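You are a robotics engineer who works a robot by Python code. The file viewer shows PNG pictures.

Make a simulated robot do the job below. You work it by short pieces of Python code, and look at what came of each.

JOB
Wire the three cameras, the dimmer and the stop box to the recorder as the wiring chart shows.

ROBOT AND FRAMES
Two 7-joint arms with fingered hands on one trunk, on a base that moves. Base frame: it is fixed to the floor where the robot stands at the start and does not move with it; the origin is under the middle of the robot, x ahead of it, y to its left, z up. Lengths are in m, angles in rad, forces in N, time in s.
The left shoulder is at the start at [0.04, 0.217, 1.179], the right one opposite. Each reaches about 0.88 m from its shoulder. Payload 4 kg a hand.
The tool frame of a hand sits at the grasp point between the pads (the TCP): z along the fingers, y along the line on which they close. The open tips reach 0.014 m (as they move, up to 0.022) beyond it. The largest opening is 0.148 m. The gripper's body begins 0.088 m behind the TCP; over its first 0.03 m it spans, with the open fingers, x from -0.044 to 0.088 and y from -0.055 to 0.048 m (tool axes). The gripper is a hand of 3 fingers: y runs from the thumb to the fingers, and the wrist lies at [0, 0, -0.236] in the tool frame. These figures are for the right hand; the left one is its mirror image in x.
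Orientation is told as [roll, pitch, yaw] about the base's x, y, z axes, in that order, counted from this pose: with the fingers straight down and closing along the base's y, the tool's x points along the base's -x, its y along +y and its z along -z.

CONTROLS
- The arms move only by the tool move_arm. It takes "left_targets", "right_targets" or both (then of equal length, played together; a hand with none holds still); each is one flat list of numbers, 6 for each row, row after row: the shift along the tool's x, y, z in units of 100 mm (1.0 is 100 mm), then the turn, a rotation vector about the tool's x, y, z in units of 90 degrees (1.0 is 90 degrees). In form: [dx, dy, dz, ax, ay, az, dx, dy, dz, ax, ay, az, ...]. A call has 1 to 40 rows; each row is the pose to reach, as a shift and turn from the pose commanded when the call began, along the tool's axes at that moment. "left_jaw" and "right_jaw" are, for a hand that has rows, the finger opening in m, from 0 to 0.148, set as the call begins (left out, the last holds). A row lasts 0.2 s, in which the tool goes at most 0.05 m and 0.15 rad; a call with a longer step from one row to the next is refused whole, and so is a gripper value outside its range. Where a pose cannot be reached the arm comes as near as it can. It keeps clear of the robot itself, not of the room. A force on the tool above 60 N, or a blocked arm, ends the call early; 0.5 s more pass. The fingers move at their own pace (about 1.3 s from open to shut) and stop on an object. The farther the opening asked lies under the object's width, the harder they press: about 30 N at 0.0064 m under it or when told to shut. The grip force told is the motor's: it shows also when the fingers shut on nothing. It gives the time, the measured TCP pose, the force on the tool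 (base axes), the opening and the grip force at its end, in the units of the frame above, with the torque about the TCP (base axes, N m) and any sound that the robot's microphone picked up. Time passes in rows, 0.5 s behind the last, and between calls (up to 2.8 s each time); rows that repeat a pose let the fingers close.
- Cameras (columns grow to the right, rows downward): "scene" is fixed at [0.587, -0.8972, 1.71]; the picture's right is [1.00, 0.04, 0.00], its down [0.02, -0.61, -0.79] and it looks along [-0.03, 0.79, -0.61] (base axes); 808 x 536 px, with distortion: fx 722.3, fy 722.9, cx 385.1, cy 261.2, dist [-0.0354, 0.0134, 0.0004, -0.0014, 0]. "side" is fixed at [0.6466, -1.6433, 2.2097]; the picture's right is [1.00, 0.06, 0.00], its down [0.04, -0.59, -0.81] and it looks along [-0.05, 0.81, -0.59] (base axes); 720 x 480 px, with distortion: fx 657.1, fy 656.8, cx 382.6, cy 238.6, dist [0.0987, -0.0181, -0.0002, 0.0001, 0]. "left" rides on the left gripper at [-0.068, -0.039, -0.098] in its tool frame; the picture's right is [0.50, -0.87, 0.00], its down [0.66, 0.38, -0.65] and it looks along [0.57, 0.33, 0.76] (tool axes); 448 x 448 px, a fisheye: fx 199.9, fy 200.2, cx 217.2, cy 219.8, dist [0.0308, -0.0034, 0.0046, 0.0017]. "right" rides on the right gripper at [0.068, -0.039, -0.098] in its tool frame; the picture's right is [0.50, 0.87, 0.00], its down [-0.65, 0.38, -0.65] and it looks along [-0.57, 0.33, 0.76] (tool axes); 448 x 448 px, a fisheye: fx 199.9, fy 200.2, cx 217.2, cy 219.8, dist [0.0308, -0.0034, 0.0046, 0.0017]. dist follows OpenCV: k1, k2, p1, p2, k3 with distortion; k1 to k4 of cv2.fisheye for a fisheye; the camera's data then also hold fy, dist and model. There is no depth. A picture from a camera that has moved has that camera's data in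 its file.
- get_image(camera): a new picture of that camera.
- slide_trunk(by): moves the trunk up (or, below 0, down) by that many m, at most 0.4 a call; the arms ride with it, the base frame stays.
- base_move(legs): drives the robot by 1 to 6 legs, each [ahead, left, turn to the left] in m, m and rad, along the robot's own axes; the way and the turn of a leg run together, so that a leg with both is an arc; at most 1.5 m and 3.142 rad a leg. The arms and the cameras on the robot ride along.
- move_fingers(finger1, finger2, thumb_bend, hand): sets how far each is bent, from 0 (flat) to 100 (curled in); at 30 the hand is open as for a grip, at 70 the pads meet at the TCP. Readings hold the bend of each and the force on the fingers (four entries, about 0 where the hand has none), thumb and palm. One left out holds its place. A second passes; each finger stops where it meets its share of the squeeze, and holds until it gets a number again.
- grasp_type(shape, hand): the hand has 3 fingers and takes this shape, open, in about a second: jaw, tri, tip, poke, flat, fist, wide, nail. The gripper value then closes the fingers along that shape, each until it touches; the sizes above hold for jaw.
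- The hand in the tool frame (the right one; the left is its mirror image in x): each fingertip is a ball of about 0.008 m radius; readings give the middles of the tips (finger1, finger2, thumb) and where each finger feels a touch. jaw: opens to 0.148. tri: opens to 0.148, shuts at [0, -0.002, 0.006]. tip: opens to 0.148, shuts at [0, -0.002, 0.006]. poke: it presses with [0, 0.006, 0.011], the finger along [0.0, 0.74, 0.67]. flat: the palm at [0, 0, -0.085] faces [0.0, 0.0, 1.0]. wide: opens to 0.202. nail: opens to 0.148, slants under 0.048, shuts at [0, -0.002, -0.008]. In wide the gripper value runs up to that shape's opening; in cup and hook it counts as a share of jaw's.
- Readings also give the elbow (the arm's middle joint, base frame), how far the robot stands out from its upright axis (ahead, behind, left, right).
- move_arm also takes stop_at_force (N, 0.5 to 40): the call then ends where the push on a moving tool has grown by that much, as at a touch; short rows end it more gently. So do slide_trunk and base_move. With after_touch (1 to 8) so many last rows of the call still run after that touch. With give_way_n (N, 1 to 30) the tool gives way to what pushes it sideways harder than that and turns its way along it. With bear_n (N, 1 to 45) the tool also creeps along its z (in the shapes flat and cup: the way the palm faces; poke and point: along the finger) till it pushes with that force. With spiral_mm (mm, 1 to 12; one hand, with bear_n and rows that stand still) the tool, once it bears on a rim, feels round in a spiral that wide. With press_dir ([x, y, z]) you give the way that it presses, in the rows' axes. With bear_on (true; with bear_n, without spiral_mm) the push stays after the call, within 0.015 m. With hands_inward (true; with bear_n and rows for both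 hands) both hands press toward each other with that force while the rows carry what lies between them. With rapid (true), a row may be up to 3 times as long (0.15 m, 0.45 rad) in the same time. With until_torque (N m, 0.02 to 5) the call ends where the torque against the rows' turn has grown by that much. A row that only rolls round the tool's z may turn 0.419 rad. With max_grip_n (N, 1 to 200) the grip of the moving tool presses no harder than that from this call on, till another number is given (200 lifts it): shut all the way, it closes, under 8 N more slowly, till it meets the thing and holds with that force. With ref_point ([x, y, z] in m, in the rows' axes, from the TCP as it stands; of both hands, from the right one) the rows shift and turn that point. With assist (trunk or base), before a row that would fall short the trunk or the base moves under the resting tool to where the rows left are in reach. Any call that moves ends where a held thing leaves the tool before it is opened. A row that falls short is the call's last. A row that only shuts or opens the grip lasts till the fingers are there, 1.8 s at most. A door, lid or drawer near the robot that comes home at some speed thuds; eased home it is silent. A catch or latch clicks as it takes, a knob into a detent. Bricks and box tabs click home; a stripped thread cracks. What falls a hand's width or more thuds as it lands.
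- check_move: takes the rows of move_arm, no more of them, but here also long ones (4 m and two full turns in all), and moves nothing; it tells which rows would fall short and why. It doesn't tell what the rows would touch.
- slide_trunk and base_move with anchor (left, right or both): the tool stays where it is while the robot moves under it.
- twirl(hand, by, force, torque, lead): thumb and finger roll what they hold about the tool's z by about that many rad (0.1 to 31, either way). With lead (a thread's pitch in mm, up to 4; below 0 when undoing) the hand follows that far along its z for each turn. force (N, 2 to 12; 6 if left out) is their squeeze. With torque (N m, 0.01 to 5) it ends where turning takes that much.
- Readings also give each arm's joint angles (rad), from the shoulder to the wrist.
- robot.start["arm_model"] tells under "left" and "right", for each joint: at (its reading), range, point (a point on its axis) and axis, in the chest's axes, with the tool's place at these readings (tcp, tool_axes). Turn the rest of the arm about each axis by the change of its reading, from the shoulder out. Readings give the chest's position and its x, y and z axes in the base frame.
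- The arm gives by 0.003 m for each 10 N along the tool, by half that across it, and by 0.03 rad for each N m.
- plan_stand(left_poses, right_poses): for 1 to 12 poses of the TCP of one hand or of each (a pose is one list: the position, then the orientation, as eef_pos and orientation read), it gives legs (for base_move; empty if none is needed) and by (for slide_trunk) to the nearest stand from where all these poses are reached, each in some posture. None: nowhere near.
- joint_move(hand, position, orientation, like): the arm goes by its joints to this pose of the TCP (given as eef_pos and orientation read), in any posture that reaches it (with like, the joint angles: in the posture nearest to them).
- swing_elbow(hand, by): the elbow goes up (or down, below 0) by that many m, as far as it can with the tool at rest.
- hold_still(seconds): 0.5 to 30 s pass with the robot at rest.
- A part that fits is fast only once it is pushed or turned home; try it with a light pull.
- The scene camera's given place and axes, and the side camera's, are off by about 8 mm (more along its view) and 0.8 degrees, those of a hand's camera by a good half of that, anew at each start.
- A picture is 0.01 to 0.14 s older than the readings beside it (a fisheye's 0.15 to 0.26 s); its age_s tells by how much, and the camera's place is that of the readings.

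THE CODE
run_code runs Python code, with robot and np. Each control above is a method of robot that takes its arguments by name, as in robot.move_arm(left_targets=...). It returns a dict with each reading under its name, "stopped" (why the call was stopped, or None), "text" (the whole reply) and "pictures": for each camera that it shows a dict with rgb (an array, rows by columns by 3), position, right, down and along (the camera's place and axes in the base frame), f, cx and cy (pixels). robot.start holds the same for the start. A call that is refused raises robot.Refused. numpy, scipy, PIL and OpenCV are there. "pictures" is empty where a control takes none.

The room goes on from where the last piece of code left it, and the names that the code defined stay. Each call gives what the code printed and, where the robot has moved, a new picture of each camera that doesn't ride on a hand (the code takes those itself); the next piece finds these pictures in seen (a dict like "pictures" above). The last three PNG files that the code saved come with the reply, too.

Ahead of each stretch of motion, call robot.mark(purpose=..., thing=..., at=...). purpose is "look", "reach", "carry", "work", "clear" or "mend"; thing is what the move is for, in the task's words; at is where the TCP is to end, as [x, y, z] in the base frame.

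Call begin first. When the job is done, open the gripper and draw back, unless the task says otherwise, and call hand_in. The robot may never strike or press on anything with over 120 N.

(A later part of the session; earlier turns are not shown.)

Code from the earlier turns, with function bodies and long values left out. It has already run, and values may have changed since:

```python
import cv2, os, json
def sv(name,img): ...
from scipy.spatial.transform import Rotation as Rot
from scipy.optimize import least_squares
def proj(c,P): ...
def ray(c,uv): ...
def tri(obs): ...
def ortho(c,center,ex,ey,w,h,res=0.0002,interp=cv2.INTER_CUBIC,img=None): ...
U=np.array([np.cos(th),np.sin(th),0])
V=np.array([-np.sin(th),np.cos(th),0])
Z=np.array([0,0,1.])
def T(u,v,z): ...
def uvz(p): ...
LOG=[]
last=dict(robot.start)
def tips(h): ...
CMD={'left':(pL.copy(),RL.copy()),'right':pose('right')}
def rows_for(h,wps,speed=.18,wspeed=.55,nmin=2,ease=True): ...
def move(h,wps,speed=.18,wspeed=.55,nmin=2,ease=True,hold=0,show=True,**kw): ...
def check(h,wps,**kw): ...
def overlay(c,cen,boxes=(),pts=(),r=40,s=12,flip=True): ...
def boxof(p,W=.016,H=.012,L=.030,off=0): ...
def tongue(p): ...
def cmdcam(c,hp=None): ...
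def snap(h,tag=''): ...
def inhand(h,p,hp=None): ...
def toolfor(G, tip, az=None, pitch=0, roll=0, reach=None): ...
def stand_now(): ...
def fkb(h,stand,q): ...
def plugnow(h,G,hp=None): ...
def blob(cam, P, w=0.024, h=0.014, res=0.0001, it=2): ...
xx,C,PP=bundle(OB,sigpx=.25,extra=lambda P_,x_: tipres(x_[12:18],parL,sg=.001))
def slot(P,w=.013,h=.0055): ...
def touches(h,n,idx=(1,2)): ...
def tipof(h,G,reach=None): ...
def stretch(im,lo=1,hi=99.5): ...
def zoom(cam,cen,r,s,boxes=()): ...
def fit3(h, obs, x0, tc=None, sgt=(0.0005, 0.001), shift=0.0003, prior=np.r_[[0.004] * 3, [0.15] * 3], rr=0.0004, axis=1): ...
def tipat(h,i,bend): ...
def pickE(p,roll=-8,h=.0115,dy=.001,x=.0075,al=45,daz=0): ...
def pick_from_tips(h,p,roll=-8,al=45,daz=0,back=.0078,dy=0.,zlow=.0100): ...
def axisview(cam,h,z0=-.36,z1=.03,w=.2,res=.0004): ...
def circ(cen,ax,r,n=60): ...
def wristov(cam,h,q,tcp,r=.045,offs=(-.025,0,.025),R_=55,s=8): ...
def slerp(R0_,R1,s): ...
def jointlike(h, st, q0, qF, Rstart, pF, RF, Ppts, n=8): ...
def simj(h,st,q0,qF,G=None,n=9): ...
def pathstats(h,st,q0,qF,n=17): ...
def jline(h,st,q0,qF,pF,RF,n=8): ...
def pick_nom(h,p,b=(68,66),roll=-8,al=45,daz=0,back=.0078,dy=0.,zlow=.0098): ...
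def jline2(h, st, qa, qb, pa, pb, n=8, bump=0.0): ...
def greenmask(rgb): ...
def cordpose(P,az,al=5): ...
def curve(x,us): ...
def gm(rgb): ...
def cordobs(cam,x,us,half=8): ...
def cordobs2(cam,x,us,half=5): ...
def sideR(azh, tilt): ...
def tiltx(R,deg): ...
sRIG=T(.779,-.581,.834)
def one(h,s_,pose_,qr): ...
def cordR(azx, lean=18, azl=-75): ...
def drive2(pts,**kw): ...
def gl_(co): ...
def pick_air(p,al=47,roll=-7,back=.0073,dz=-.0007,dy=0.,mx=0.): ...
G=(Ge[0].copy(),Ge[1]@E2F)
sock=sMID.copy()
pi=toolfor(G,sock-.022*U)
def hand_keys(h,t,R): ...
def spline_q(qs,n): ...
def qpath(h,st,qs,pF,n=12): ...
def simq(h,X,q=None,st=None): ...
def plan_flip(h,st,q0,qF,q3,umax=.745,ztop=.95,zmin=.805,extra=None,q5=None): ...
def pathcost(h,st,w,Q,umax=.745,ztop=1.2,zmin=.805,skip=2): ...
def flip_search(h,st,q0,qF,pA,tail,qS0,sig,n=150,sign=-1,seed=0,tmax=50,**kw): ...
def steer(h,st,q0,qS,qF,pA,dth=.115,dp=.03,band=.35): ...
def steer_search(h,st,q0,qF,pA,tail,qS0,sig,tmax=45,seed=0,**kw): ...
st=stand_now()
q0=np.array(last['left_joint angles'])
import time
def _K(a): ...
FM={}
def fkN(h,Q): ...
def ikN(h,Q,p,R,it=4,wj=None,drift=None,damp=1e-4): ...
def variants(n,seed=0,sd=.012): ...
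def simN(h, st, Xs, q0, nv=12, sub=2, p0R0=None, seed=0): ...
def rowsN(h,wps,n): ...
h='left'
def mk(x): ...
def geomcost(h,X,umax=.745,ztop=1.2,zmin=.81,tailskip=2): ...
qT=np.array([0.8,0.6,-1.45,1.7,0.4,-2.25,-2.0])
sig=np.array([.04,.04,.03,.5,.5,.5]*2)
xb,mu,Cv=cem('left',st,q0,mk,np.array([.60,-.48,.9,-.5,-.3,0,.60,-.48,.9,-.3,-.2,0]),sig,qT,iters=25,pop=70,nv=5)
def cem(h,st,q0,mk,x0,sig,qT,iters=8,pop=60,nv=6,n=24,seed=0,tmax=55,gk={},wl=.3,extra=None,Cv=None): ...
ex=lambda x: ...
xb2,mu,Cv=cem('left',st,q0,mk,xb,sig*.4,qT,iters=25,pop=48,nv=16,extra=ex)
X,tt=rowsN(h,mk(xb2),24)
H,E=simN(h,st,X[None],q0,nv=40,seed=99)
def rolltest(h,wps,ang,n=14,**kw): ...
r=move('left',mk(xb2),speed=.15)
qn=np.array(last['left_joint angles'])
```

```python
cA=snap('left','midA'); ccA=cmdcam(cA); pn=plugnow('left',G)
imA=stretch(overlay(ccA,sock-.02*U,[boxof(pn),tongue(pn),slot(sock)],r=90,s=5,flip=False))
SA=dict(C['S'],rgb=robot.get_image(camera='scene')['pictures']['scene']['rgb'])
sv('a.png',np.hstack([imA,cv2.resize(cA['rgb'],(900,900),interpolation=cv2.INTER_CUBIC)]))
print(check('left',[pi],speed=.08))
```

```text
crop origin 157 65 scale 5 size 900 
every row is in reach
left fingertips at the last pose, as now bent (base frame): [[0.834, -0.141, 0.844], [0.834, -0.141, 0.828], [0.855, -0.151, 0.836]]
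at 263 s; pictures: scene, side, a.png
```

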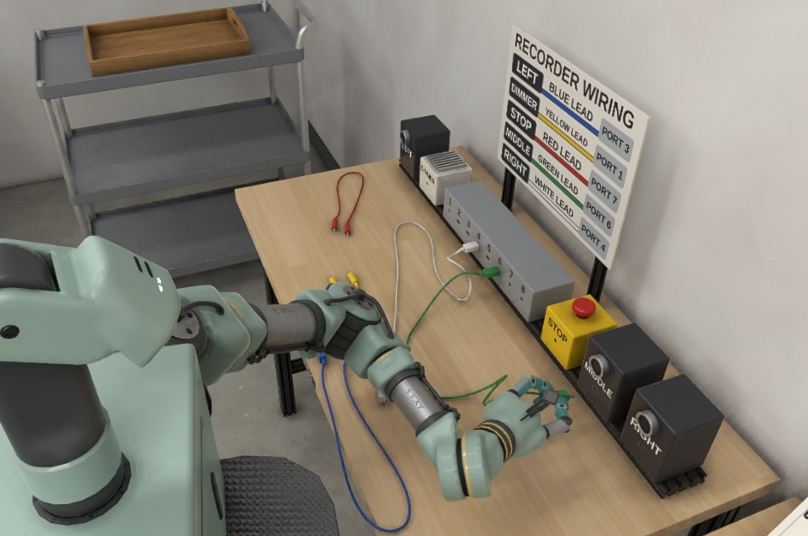

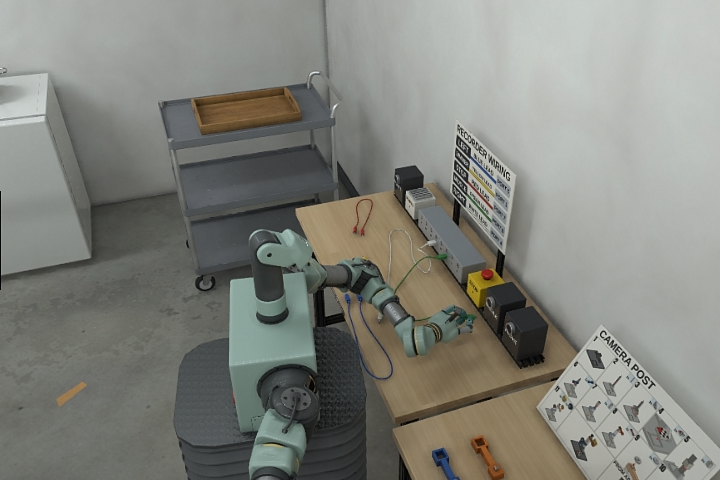

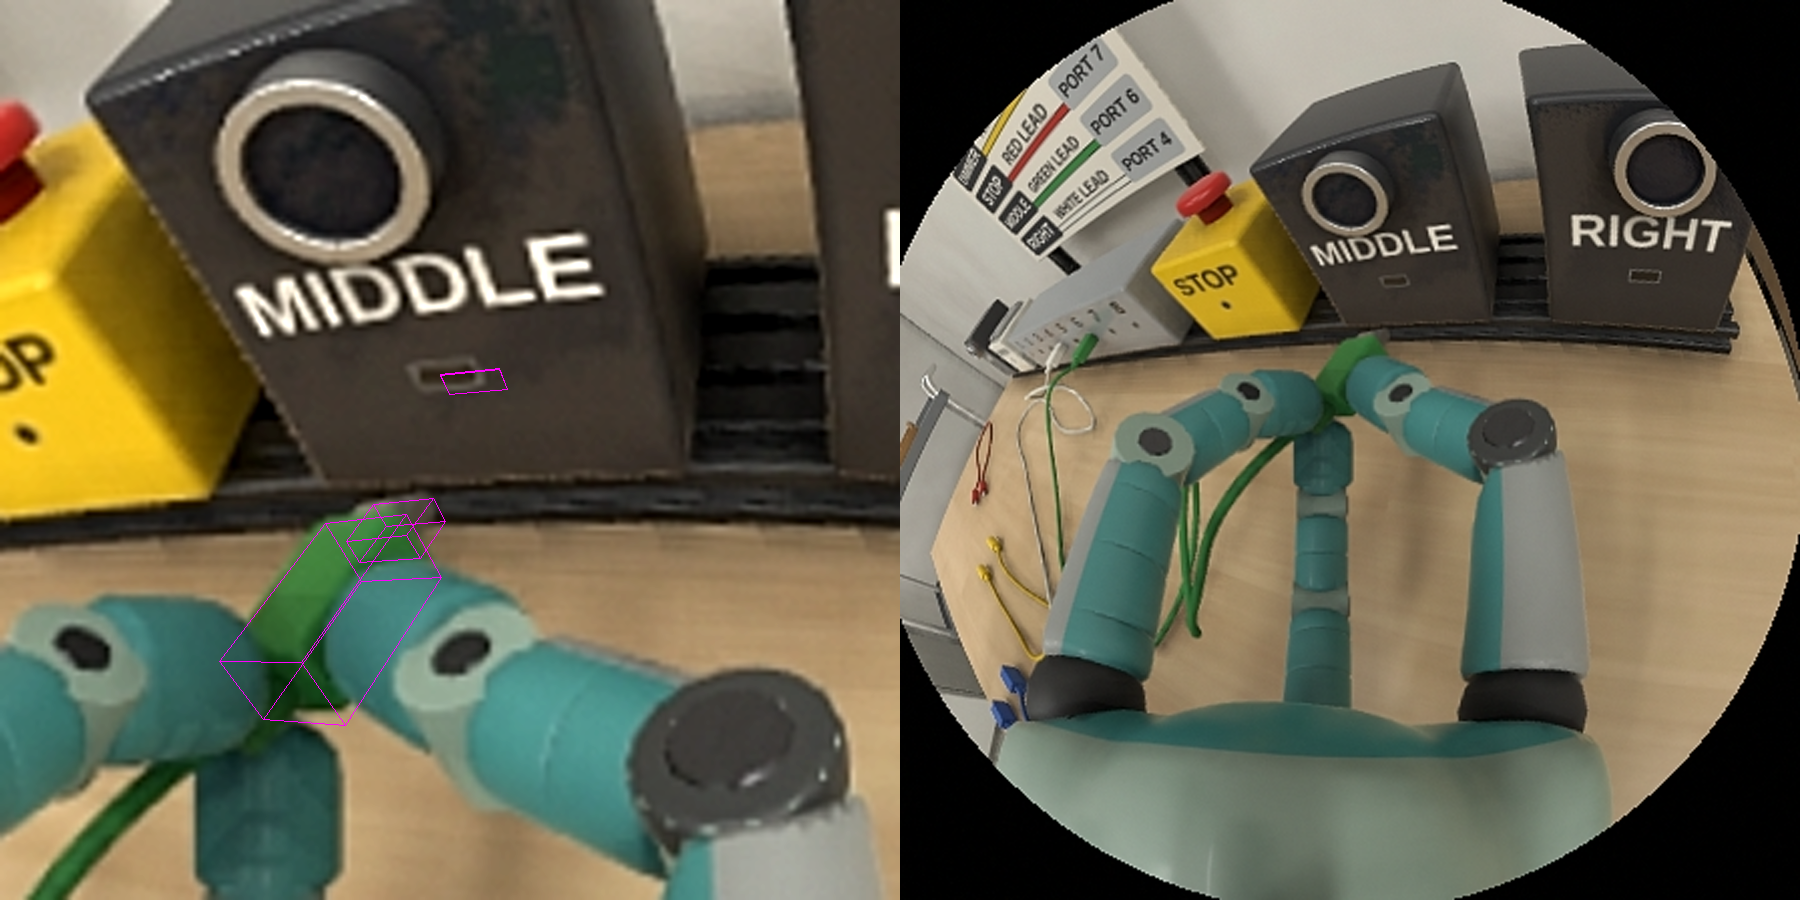

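```python
from scipy.special import erf
def frame(cam,P,w=.028,h=.018,res=.00025,show=None,size=None):
    # light-framed socket on a dark face: fit centre in the rectified panel plane
    P=np.array(P); g=ortho(cam,P,-V,-Z,w,h,res,img=cam['rgb'].astype(np.float32).mean(2)); H_,W_=g.shape
    yy,xx_=np.mgrid[:H_,:W_]; x=(xx_-W_/2+.5)*res*1000; y=(yy-H_/2+.5)*res*1000
    bx=lambda d,a,s:.5*(erf((d+a/2)/s/1.414)-erf((d-a/2)/s/1.414))
    def A(p):
        wo,ho,wi,hi=size or p[4:8]
        return np.c_[np.ones(g.size),x.ravel(),y.ravel(),(bx(x-p[0],wo,p[2])*bx(y-p[1],ho,p[3])).ravel(),(bx(x-p[0],wi,p[2])*bx(y-p[1],hi,p[3])).ravel()]
    def f(p):
        a=A(p); k=np.linalg.lstsq(a,g.ravel(),rcond=None)[0]; return np.r_[a@k-g.ravel(),(p[4:8]-[15.5,8,12.5,5])*8]
    sols=[least_squares(f,[a,b,.6,.8,15.5,8,12.5,5],max_nfev=25) for a in(-2,2) for b in(-1.5,1.5)]; so=min(sols,key=lambda s:s.cost); p=so.x
    P2=P-V*p[0]/1000-Z*p[1]/1000
    if show is not None:
        a=A(p); m=(a@np.linalg.lstsq(a,g.ravel(),rcond=None)[0]).reshape(g.shape); show.append(cv2.resize(stretch(np.vstack([g,m])),None,fx=4,fy=4))
    return proj(cam,P2)[0],P2,p.round(2)
sh=[]
uvM,PM,pp=frame(ccA,sock+.004*V,show=sh); print(uvM,uvz(PM),pp)
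uvR,PR,pp=frame(ccA,sRIG+.003*V,show=sh); print(uvR,uvz(PR),pp)
for P in(sock,sRIG):
    o=frame(SA,P,show=sh,size=(15.5,8,12.5,5)); print('scene',o[0],uvz(o[1]),o[2])
o=blob(ccA,T(.779,-.338,.834),it=4); print('stop',o[0],uvz(o[1]),o[2]); uvS=o[0]
o=blob(SA,T(.779,-.342,.834),it=4); print('stop scene',o[0],uvz(o[1]),o[2])
sv('a.png',np.hstack(sh))
```

```text
[245.8073 139.514 ] [ 0.779  -0.4568  0.8365] [-1.16 -2.55  0.74  0.93 13.94  6.54 13.19  5.7 ]
[370.3248 137.0299] [ 0.779  -0.5762  0.8348] [-1.76 -0.78  0.46  0.64 13.8   6.38 13.31  5.88]
scene [594.7213 388.9635] [ 0.779  -0.4605  0.8314] [-1.46  2.65  1.33  1.77 15.5   8.   12.5   5.  ]
scene [641.1604 446.2197] [ 0.779  -0.5812  0.831 ] [ 0.2   3.03  0.8   1.48 15.5   8.   12.5   5.  ]
stop [161.8523 151.474 ] [ 0.779  -0.3347  0.8382] (np.float64(0.005712543815132084), np.float64(0.0057168225537160165))
stop scene [554.7856 339.881 ] [ 0.779  -0.3407  0.8316] (np.float64(0.006222365429979994), np.float64(0.005828369449319312))
at 263 s; pictures: a.png
```

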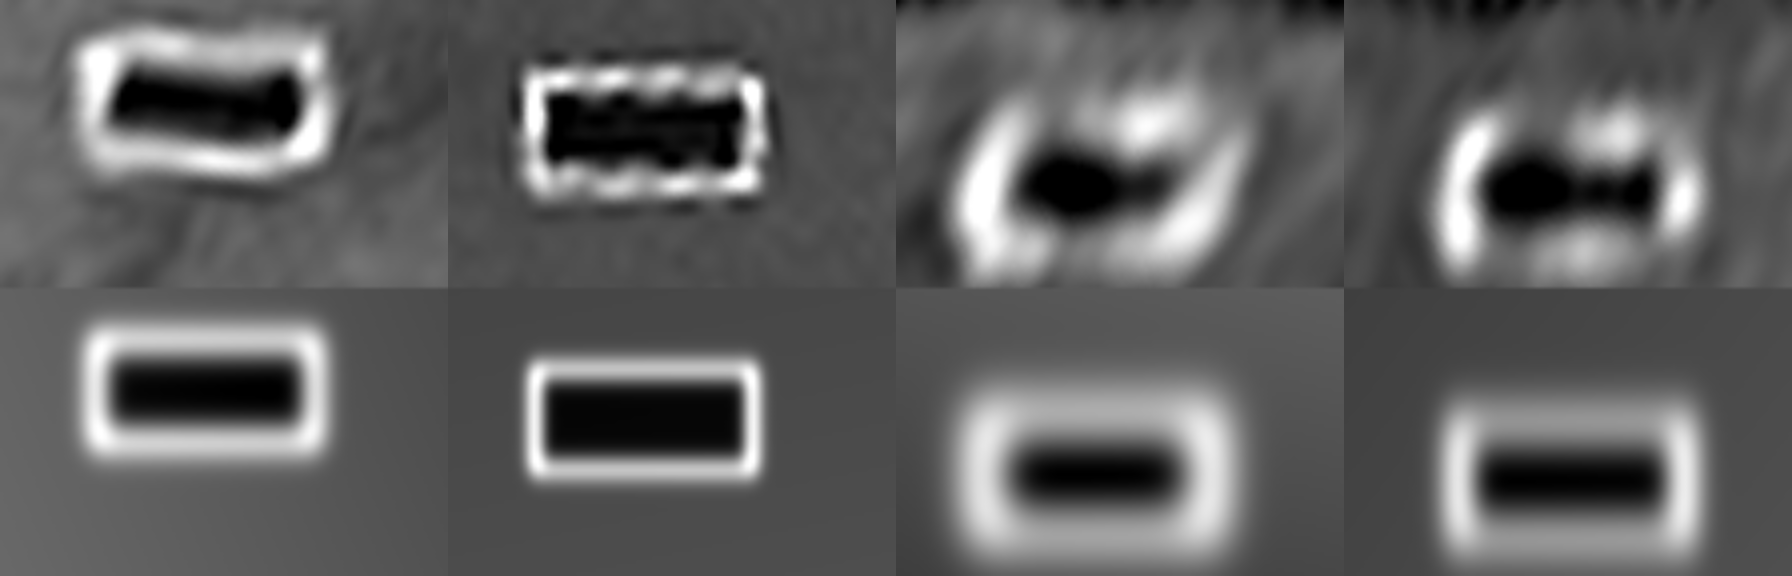

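```python
def rowfit2(cam,o,guess,pr=.01,sg=.12):
    # o: {offset along V from the target: pixel}
    ks=np.array(list(o)); uv=np.array(list(o.values()))
    def f(p):
        d=V+p[3]*U+p[4]*Z; d/=np.linalg.norm(d)
        return np.r_[((proj(cam,p[:3]+ks[:,None]*d)-uv)/sg).ravel(),p[3:5]/pr]
    so=least_squares(f,np.r_[guess,0,0],x_scale=1e-3); sd=np.sqrt(np.diag(np.linalg.inv(so.jac.T@so.jac)))
    print('socket',uvz(so.x[:3]),'dir',so.x[3:],'rms %.2f'%np.sqrt(np.mean(so.fun**2)),'sd mm',(sd[:3]*1000).round(2)); return so.x[:3]
sock=rowfit2(ccA,{.12:uvS,0:uvM,-.12:uvR},PM)
assert np.linalg.norm(sock-PM)<.006
pi=toolfor(G,sock-.022*U); print(uvz(pi[0]),uvz(pi[0]-.236*pi[1][:,2]))
r=move('left',[pi],speed=.08,wspeed=.35,hold=3); tips('left')
```

```text
socket [ 0.7791 -0.4567  0.8364] dir [-0.0126  0.0246] rms 1.01 sd mm [0.16 0.12 0.15]
[ 0.7051 -0.4632  0.8398] [ 0.5153 -0.6034  0.8449]
t 264.9 left uvz [ 0.7056 -0.4627  0.8392] F [-0.2  0.3 -0.1] w 0.0089 gf 13.3 q [ 0.83  0.52 -1.51  1.51  0.37 -2.37 -1.89]
  rows 8 err mm [ 0.5  0.5 -0.6] rot [ 0.002 -0.    -0.002]
bend [71.0, 70.0, 64.0] rho [0.0082 0.0086 0.0195] z [0.004  0.0049 0.0057] ff [12.0, 13.7, 0.0, 0.0, 1.2, 0.1] w 0.0089 gf 13.3 {'left_touch': [[-0.0033, 0.0012, 0.0041], [0.0045, 0.0004, 0.005], [0.0002, -0.0148, 0.0103]]}
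at 265 s; pictures: scene, side
```

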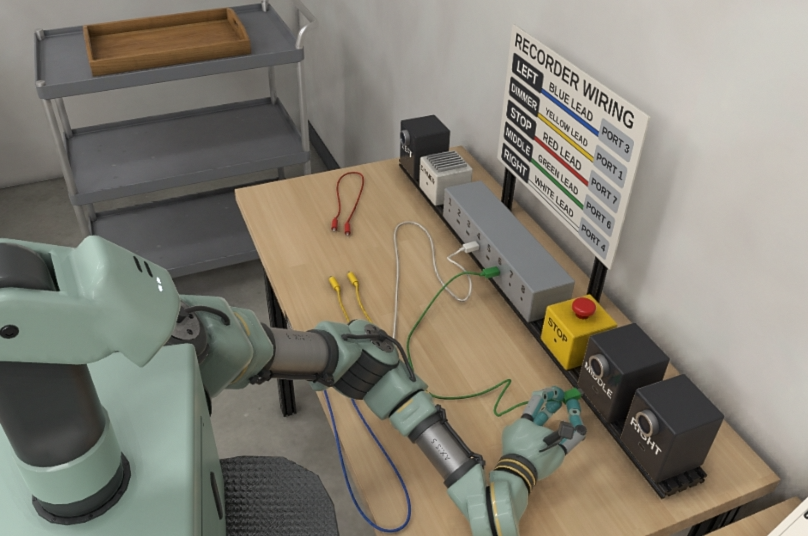

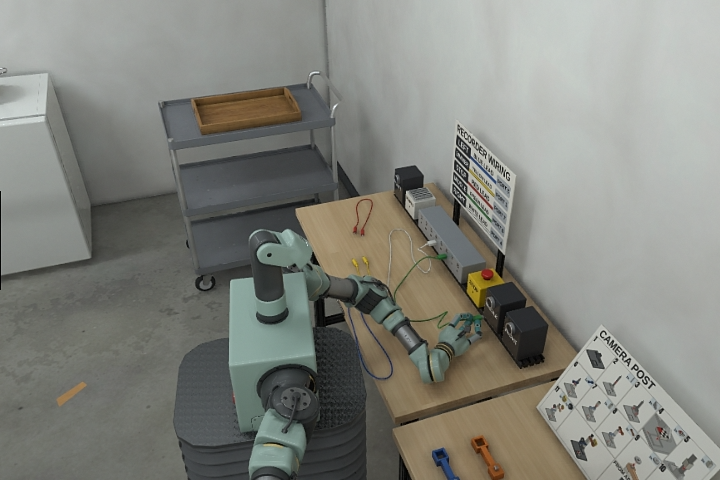

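```python
def look_dev(h,tag,offs,guess):
    # offs: {offset along V: 'f' framed | 'b' dark blob}
    c=snap(h,tag); cam=cmdcam(c); o={}
    for k,t in offs.items():
        r=(frame(cam,guess+k*V) if t=='f' else blob(cam,guess+k*V,it=4)); o[k]=r[0]; print(k,r[0].round(2),(uvz(r[1]-guess-k*V)*1000).round(2),np.round(r[2],4))
    return c,cam,o,rowfit2(cam,o,guess)
c,cc,o,sock2=look_dev('left','midB',{.12:'b',0:'f',-.12:'f'},sock)
print('two-view',uvz(tri([(ccA,uvM),(cc,o[0])])[0]),tri([(ccA,uvM),(cc,o[0])])[1])
S1=dict(C['S'],rgb=robot.get_image(camera='scene')['pictures']['scene']['rgb'])
def tied2(S,sock,offs):
    d=[]
    for k,t in offs.items():
        P=sock+k*V; uv=(frame(S,P-.003*Z,size=(14.5,7,12.5,5)) if t=='f' else blob(S,P-.003*Z,w=.028,h=.016,it=4))[0]; d.append(uv-proj(S,P)[0])
    d=np.array(d); print('scene px offsets',d.round(2).tolist()); m=d.mean(0)
    return dict(S,cx=S['cx']+m[0],cy=S['cy']+m[1])
St=tied2(S1,sock2,{.12:'b',0:'f',-.12:'f'})
pn=plugnow('left',G); bx=[boxof(pn),tongue(pn),slot(sock2)]; cen=pn[:3]+.012*U
sv('a.png',np.vstack([np.hstack([zoom(cc,cen,28,14,bx),zoom(cc,cen,28,14)]),np.hstack([zoom(St,cen,28,14,bx),zoom(St,cen,28,14)])]))
```

```text
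0.12 [173.19 165.89] [ 0.   -2.03 -0.95] [0.0055 0.0057]
0 [252.62 151.77] [ 0.   -2.45 -1.01] [ 2.45  1.01  0.41  0.43 15.35  7.77 12.37  4.71]
-0.12 [413.7 141.8] [ 0.   -3.29 -1.02] [ 3.29  1.02 -0.22  0.3  14.74  7.13 13.09  5.52]
socket [ 0.7783 -0.4598  0.8359] dir [ 0.0016 -0.0007] rms 0.08 sd mm [0.12 0.09 0.09]
two-view [ 0.7866 -0.4529  0.8307] [array([ 0.2, -0.3]), array([-0.2,  0.4])]
scene px offsets [[0.24, 2.03], [0.07, 2.11], [0.18, 2.62]]
crop origin 203 149 scale 14 size 784 
crop origin 203 149 scale 14 size 784 
crop origin 548 365 scale 14 size 784 
crop origin 548 365 scale 14 size 784
at 265 s; pictures: a.png
```

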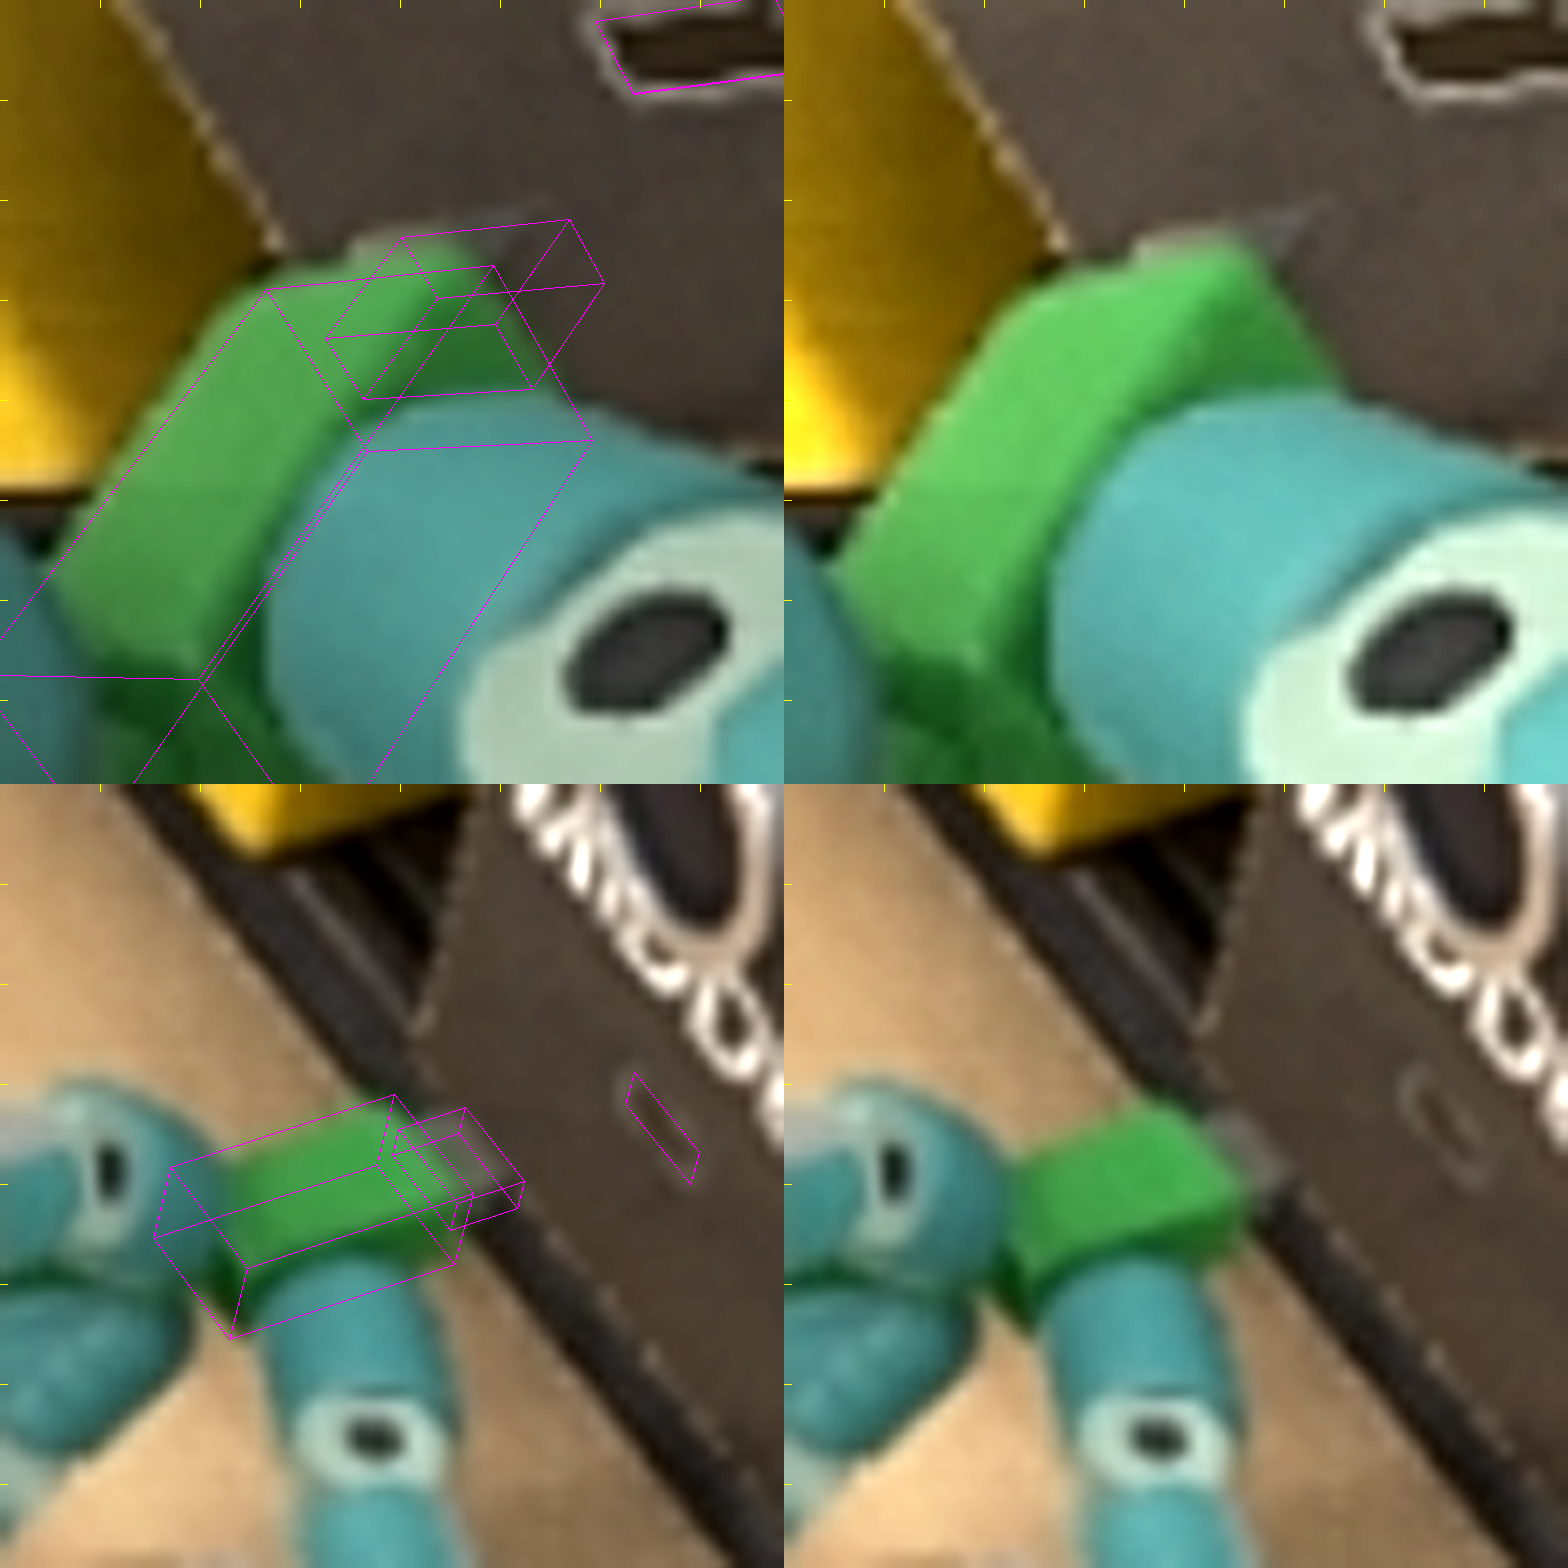

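```python
sock=sock2
px=lambda o,x0,y0,s:{k:np.array([x0+v[0]/s-.5,y0+v[1]/s-.5]) for k,v in o.items()}
oh=px({'fLt':(252,285),'fRt':(459,240),'rRt':(206,660),'TRt':(547,205),'TLt':(362,238)},203,149,14)
os_=px({'fLt':(379,314),'fRt':(461,408),'rRt':(251,478),'rRb':(241,548),'fRb':(449,471),'TLt':(459,328),'TRt':(506,386)},548,365,14)
tc=touches('left',12,[0,1]) if False else None
tt_=[np.array(l['left_touch'])[:2] for l in LOG[-3:] if 'left_touch' in l]; tc=np.mean(tt_,0); print(tc)
p=fit3('left',[(cc,oh,.35),(St,os_,.35)],pn,tc,axis=2,rr=.0006)
p_=fit3('left',[(cc,oh,.35),(St,os_,.35)],pn,None,axis=2,rr=.0006)
bx=[boxof(p),tongue(p),slot(sock)]
sv('a.png',np.hstack([zoom(cc,cen,28,14,bx),zoom(St,cen,28,14,bx)]))
```

```text
[[-0.0032  0.0014  0.0051]
 [ 0.0045  0.0012  0.0052]]
tip-sock [-22.8   2.8   3. ] az 3.7 pitch -0.1 roll -0.9 rms 1.16 sd [0.2 0.6 0.3] [0.4 0.4 1. ] shift [-0.3  0.  -0.1] pinch [-23.1   0.9  -0. ]
tip-sock [-23.2   2.4   3.3] az 3.9 pitch -0.3 roll -0.9 rms 1.18 sd [0.3 0.9 0.5] [0.4 0.5 1. ] shift [-0.3  0.1 -0. ] pinch None
crop origin 203 149 scale 14 size 784 
crop origin 548 365 scale 14 size 784
at 265 s; pictures: a.png
```

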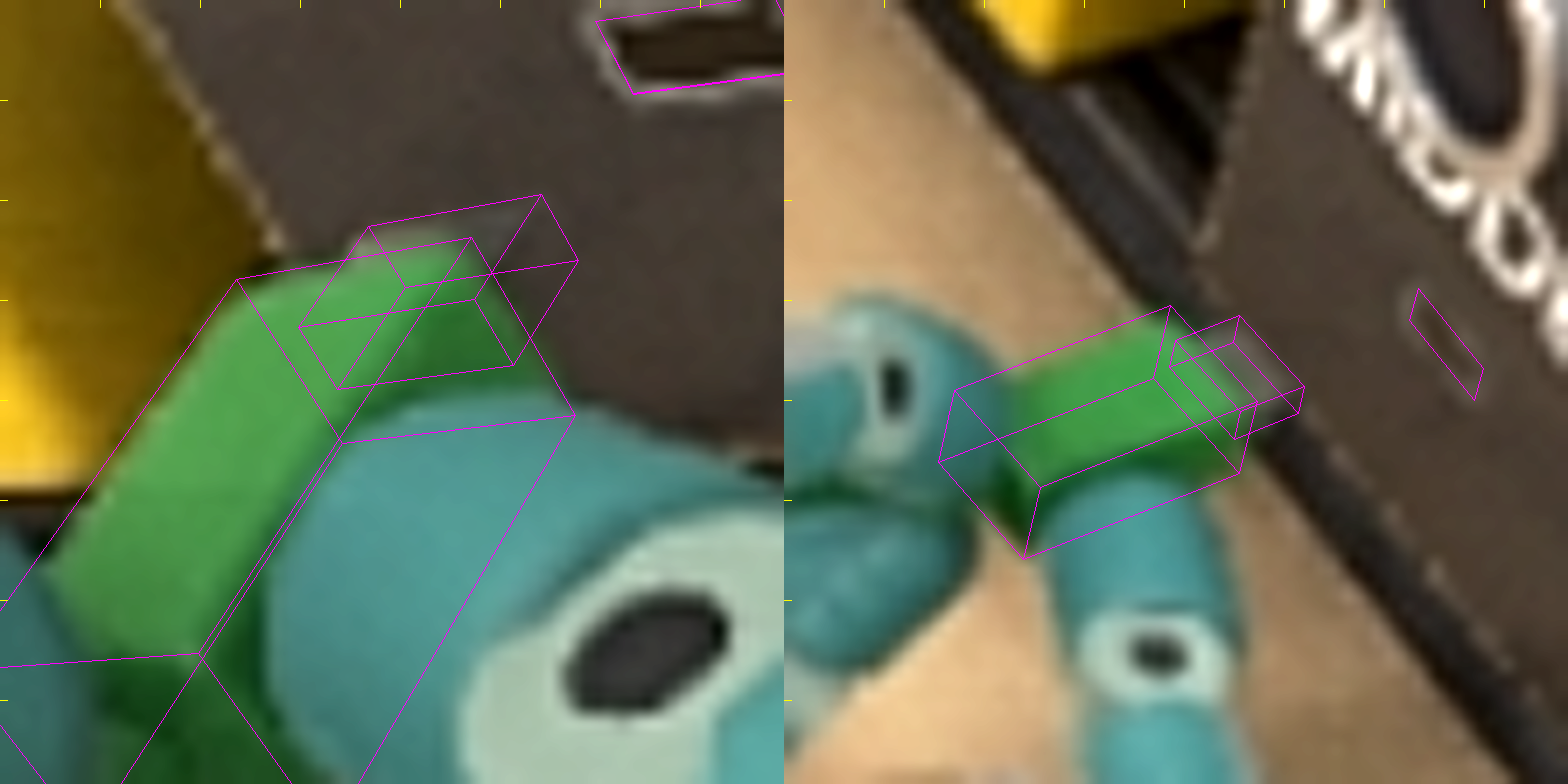

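```python
G=inhand('left',p); print(G)
p2=toolfor(G,sock-.003*U); print('wrist',uvz(p2[0]-.236*p2[1][:,2]))
r=move('left',[p2],speed=.03,wspeed=.15,hold=3); tips('left')
```

```text
(array([ 0.0004, -0.012 ,  0.0241]), array([[-0.01  , -0.0048, -0.9999],
       [-0.542 ,  0.8404,  0.0014],
       [ 0.8403,  0.542 , -0.0109]]))
wrist [ 0.5263 -0.5907  0.8391]
t 266.4 left uvz [ 0.7255 -0.4611  0.8361] F [-0.4  0.7 -0.2] w 0.0089 gf 13.3 q [ 0.89  0.54 -1.6   1.47  0.33 -2.24 -1.92]
  rows 7 err mm [ 0.9  1.7 -0.5] rot [-0.005 -0.001  0.002]
bend [71.0, 70.0, 64.0] rho [0.0077 0.0086 0.0195] z [0.0045 0.0049 0.0057] ff [12.1, 13.7, 0.0, 0.0, 1.2, 0.0] w 0.0089 gf 13.3 {'left_touch': [[-0.0034, 0.001, 0.0047], [0.0042, 0.0014, 0.0045], [0.0002, -0.0142, 0.0105]]}
at 266 s; pictures: scene, side
```

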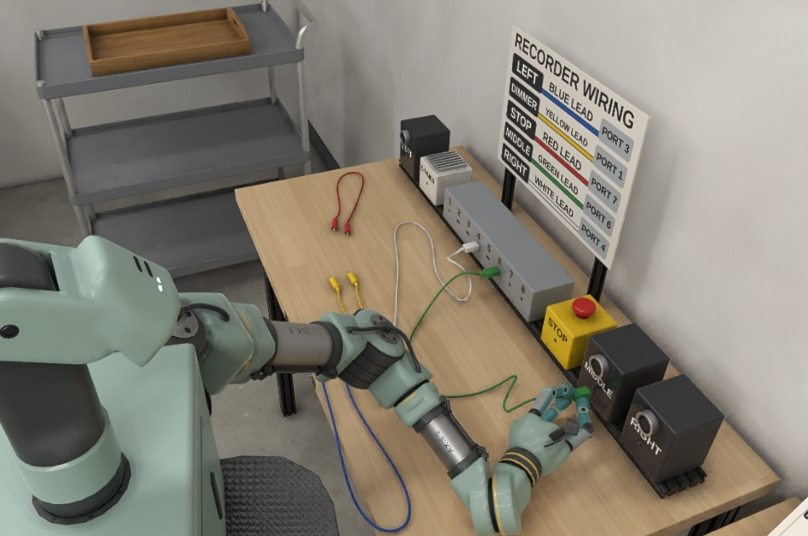

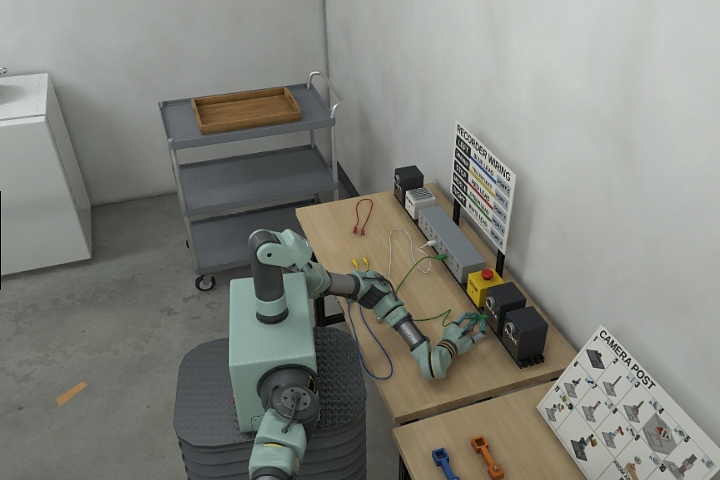

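```python
c=snap('left','midC'); cc=cmdcam(c); o={}
for k,t in {.12:'b',0:'f',-.12:'f'}.items():
    r=(frame(cc,sock+k*V) if t=='f' else blob(cc,sock+k*V,it=4)); o[k]=r[0]; print(k,r[0].round(2),(uvz(r[1]-sock-k*V)*1000).round(2),np.round(r[2],4))
S1=dict(C['S'],rgb=robot.get_image(camera='scene')['pictures']['scene']['rgb']); St=dict(St,rgb=S1['rgb'])
pn=plugnow('left',G); bx=[boxof(pn),tongue(pn),slot(sock)]; cen=pn[:3]+.018*U
sv('a.png',np.vstack([np.hstack([zoom(cc,cen,22,18,bx),zoom(cc,cen,22,18)]),np.hstack([zoom(St,cen,22,18,bx),zoom(St,cen,22,18)])]))
```

```text
0.12 [158.75 179.56] [-0.   -2.96  0.64] [0.0057 0.0055]
0 [241.25 166.76] [ 0.   -1.46 -3.53] [ 1.46  3.53  0.89  0.19 16.41  7.42 10.73 10.93]
-0.12 [413.65 146.87] [-0.   -1.   -1.09] [ 1.    1.09  0.2   0.27 14.58  7.04 13.04  5.48]
crop origin 211 149 scale 18 size 792 
crop origin 211 149 scale 18 size 792 
crop origin 568 369 scale 18 size 792 
crop origin 568 369 scale 18 size 792
at 266 s; pictures: a.png
```

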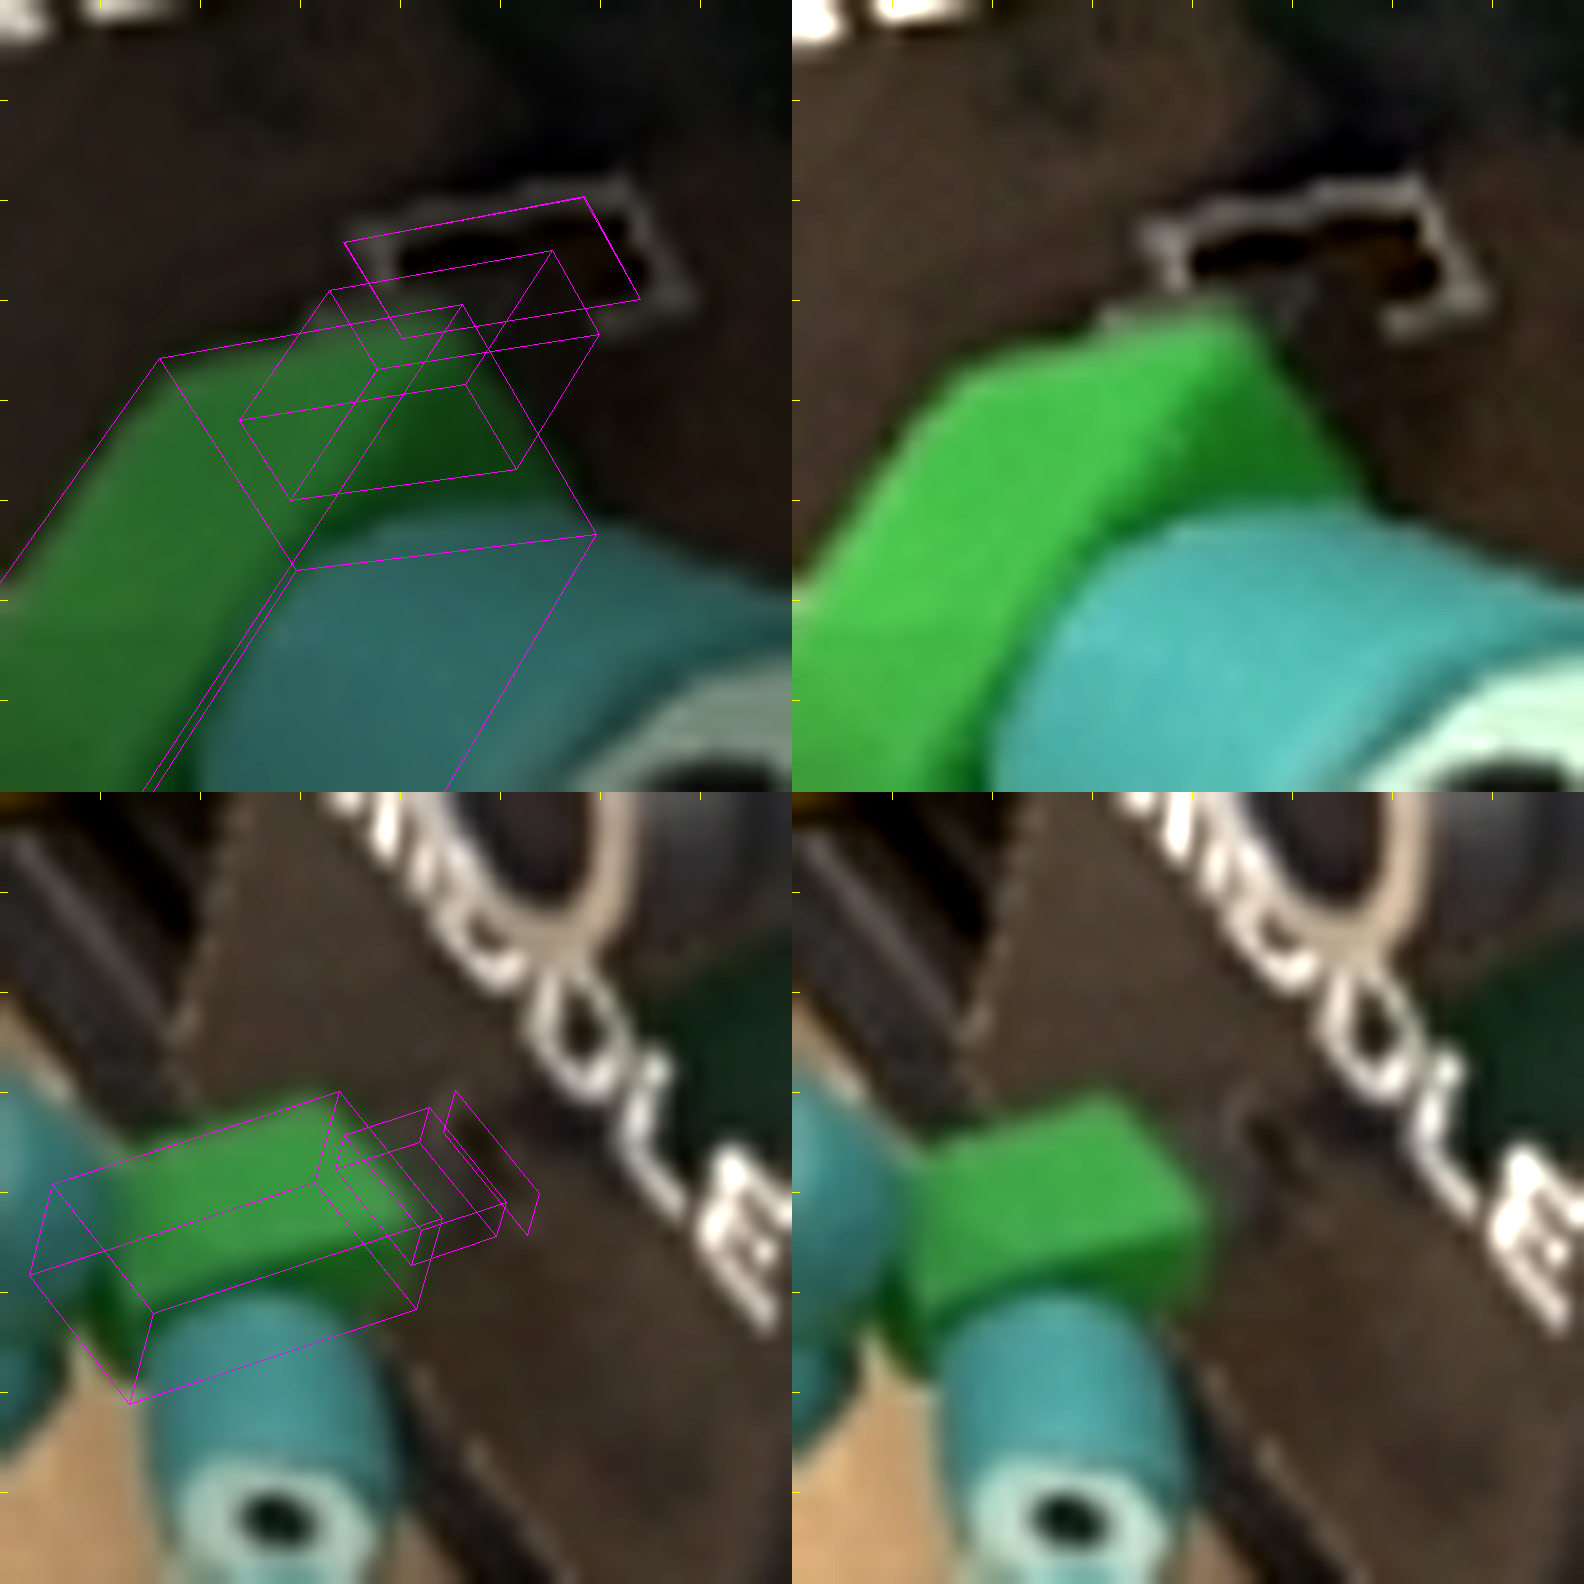

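```python
o[0]=np.array([211+523/18-.5,149+266.5/18-.5])
s3=rowfit2(cc,o,sock); print((uvz(s3-sock)*1000).round(2))
d=ray(cc,o[0])[0]; s4=cc['position']+d*((s3-cc['position'])@U)/(d@U); print((uvz(s4-sock)*1000).round(2))
assert np.linalg.norm(s4-sock)<.003
sock=s4
robot.mark(purpose='work',thing='press the green plug into the MIDDLE camera socket',at=[float(a) for a in toolfor(G,sock+.009*U)[0]])
r=move('left',[toolfor(G,sock-.0015*U),toolfor(G,sock+.004*U)],speed=.005,ease=False,hold=2,stop_at_force=3); tips('left')
print('tip-sock',(uvz(tipof('left',G)-sock)*1000).round(1))
```

```text
socket [ 0.779  -0.4609  0.8353] dir [0.0025 0.0059] rms 0.34 sd mm [0.1  0.08 0.08]
[ 0.7  -1.1  -0.61]
[ 0.7  -1.13 -0.55]
t 268.9 left uvz [ 0.7301 -0.4635  0.8338] F [-2.8  0.  -0.2] w 0.0085 gf 12.5 q [ 0.9   0.52 -1.61  1.44  0.33 -2.21 -1.92]
STOPPED: stopped in row 10 (left hand): the force on the tool changed by as much as was asked; the commanded pose now lies on the row's line, as far along as the tool got
  rows 11 err mm [-2.2  0.5 -2.2] rot [-0.006 -0.001 -0.001]
bend [71.0, 70.0, 64.0] rho [0.0071 0.0098 0.0195] z [0.0045 0.0051 0.0057] ff [11.8, 12.1, 0.0, 0.0, 1.9, 0.0] w 0.0085 gf 12.5 {'left_touch': [[-0.0026, 0.0007, 0.007], [0.0051, 0.0009, 0.0056], [0.0001, -0.015, 0.0099]]}
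tip-sock [ 1.8  0.4 -2.3]
at 269 s; pictures: scene, side
```

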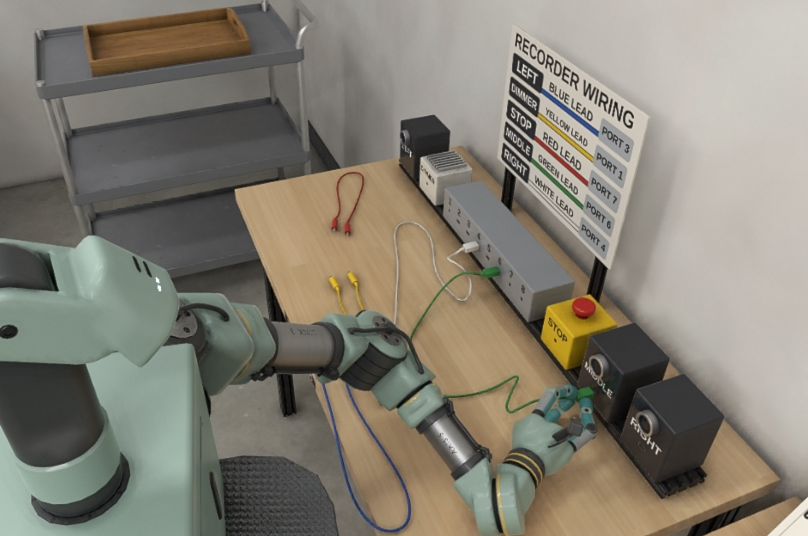

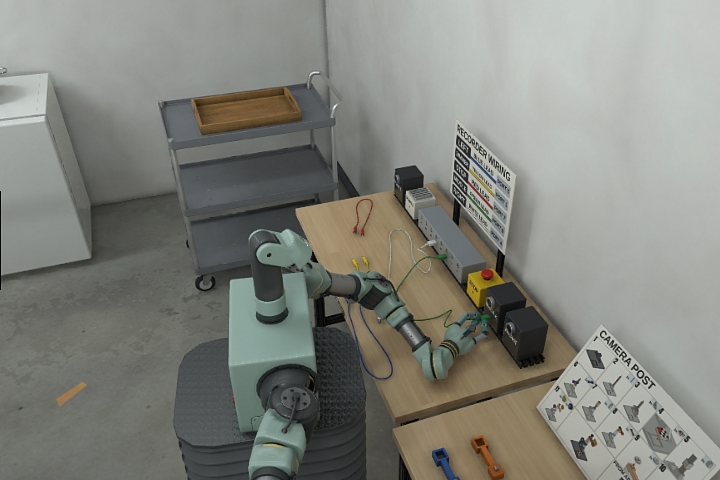

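```python
print(r['text'][:1500])
c=snap('left','midD'); hp=toolfor(G,sock+.002*U); cc=cmdcam(c,hp); o={}
for k,t in {.12:'b',-.12:'f'}.items():
    r_=(frame(cc,sock+k*V) if t=='f' else blob(cc,sock+k*V,it=4)); o[k]=r_[0]; print(k,r_[0].round(2),(uvz(r_[1]-sock-k*V)*1000).round(2),np.round(r_[2],4))
St=dict(St,rgb=robot.get_image(camera='scene')['pictures']['scene']['rgb'])
pn=plugnow('left',G,hp); bx=[boxof(pn),tongue(pn),slot(sock)]; cen=pn[:3]+.016*U
sv('a.png',np.vstack([np.hstack([zoom(cc,cen,22,18,bx),zoom(cc,cen,22,18)]),np.hstack([zoom(St,cen,22,18,bx),zoom(St,cen,22,18)])]))
```

```text
clock: 268.9
left_eef_pos: [0.8545, -0.133, 0.8338]
left_orientation: [-0.162, -1.555, 1.145]
left_contact_force: [-2.6, -1.1, -0.2]
left_torque: [0.01, -0.03, 0.02]
left_grip_width: 0.0085
left_gripper_force: 12.5
left_shape: fingers
left_bend: [71.0, 70.0, 64.0]
left_finger forces: [11.8, 12.1, 0.0, 0.0, 1.9, 0.0]
left_fingertips: [[-0.0066, 0.0025, 0.0045], [0.0093, 0.003, 0.0051], [0.0007, -0.0195, 0.0057]]
left_touch: [[-0.0026, 0.0007, 0.007], [0.0051, 0.0009, 0.0056], [0.0001, -0.015, 0.0099]]
left_joint angles: [0.902, 0.525, -1.609, 1.438, 0.326, -2.213, -1.92]
left_elbow: [0.5326, -0.1658, 0.9651]
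right_eef_pos: [0.7462, -0.9337, 1.0228]
right_orientation: [0.427, -0.616, 0.526]
right_contact_force: [0.0, 0.8, -0.1]
right_torque: [0.02, 0.01, -0.01]
right_grip_width: 0.1478
right_gripper_force: 0.1
right_shape: jaw
right_bend: [30.0, 30.0, 30.0]
right_finger forces: [0.1, 0.0, 0.1, 0.1, 0.0, 0.1]
right_fingertips: [[0.0718, 0.0406, 0.0057], [-0.0711, 0.041, 0.0061], [0.0001, -0.0813, 0.0057]]
right_joint angles: [1.316, 1.902, -1.311, 2.077, 2.56, -1.232, -1.637]
right_elbow: [0.4155, -1.1656, 1.2036]
left joints allow a turn about the tool's z of: [1.745, -5.934]
trunk travel left (down, up): [-0.344, 0.162]
robot x, y, heading: [0.329, -0.6034, 0.24]
stands out: [0.648, 0.276, 0.441, 0.642]
chest position: [0.333, -0.6018, 1.1711]
chest axes: [[0.9723, 0.2336, -0.0025], [-0.2336, 0.9723, 0.0013], [0.0027, -0.0006, 1.0]]
stopped in row 10 (left hand): the force on 
0.12 [154.66 181.67] [ 0.   -0.97  2.19] [0.0056 0.0057]
-0.12 [413.12 149.28] [-0.    0.53  0.57] [-0.53 -0.57  0.19  0.27 14.6   6.99 13.08  5.47]
crop origin 210 150 scale 18 size 792 
crop origin 210 150 scale 18 size 792 
crop origin 570 369 scale 18 size 792 
crop origin 570 369 scale 18 size 792
at 269 s; pictures: a.png
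```

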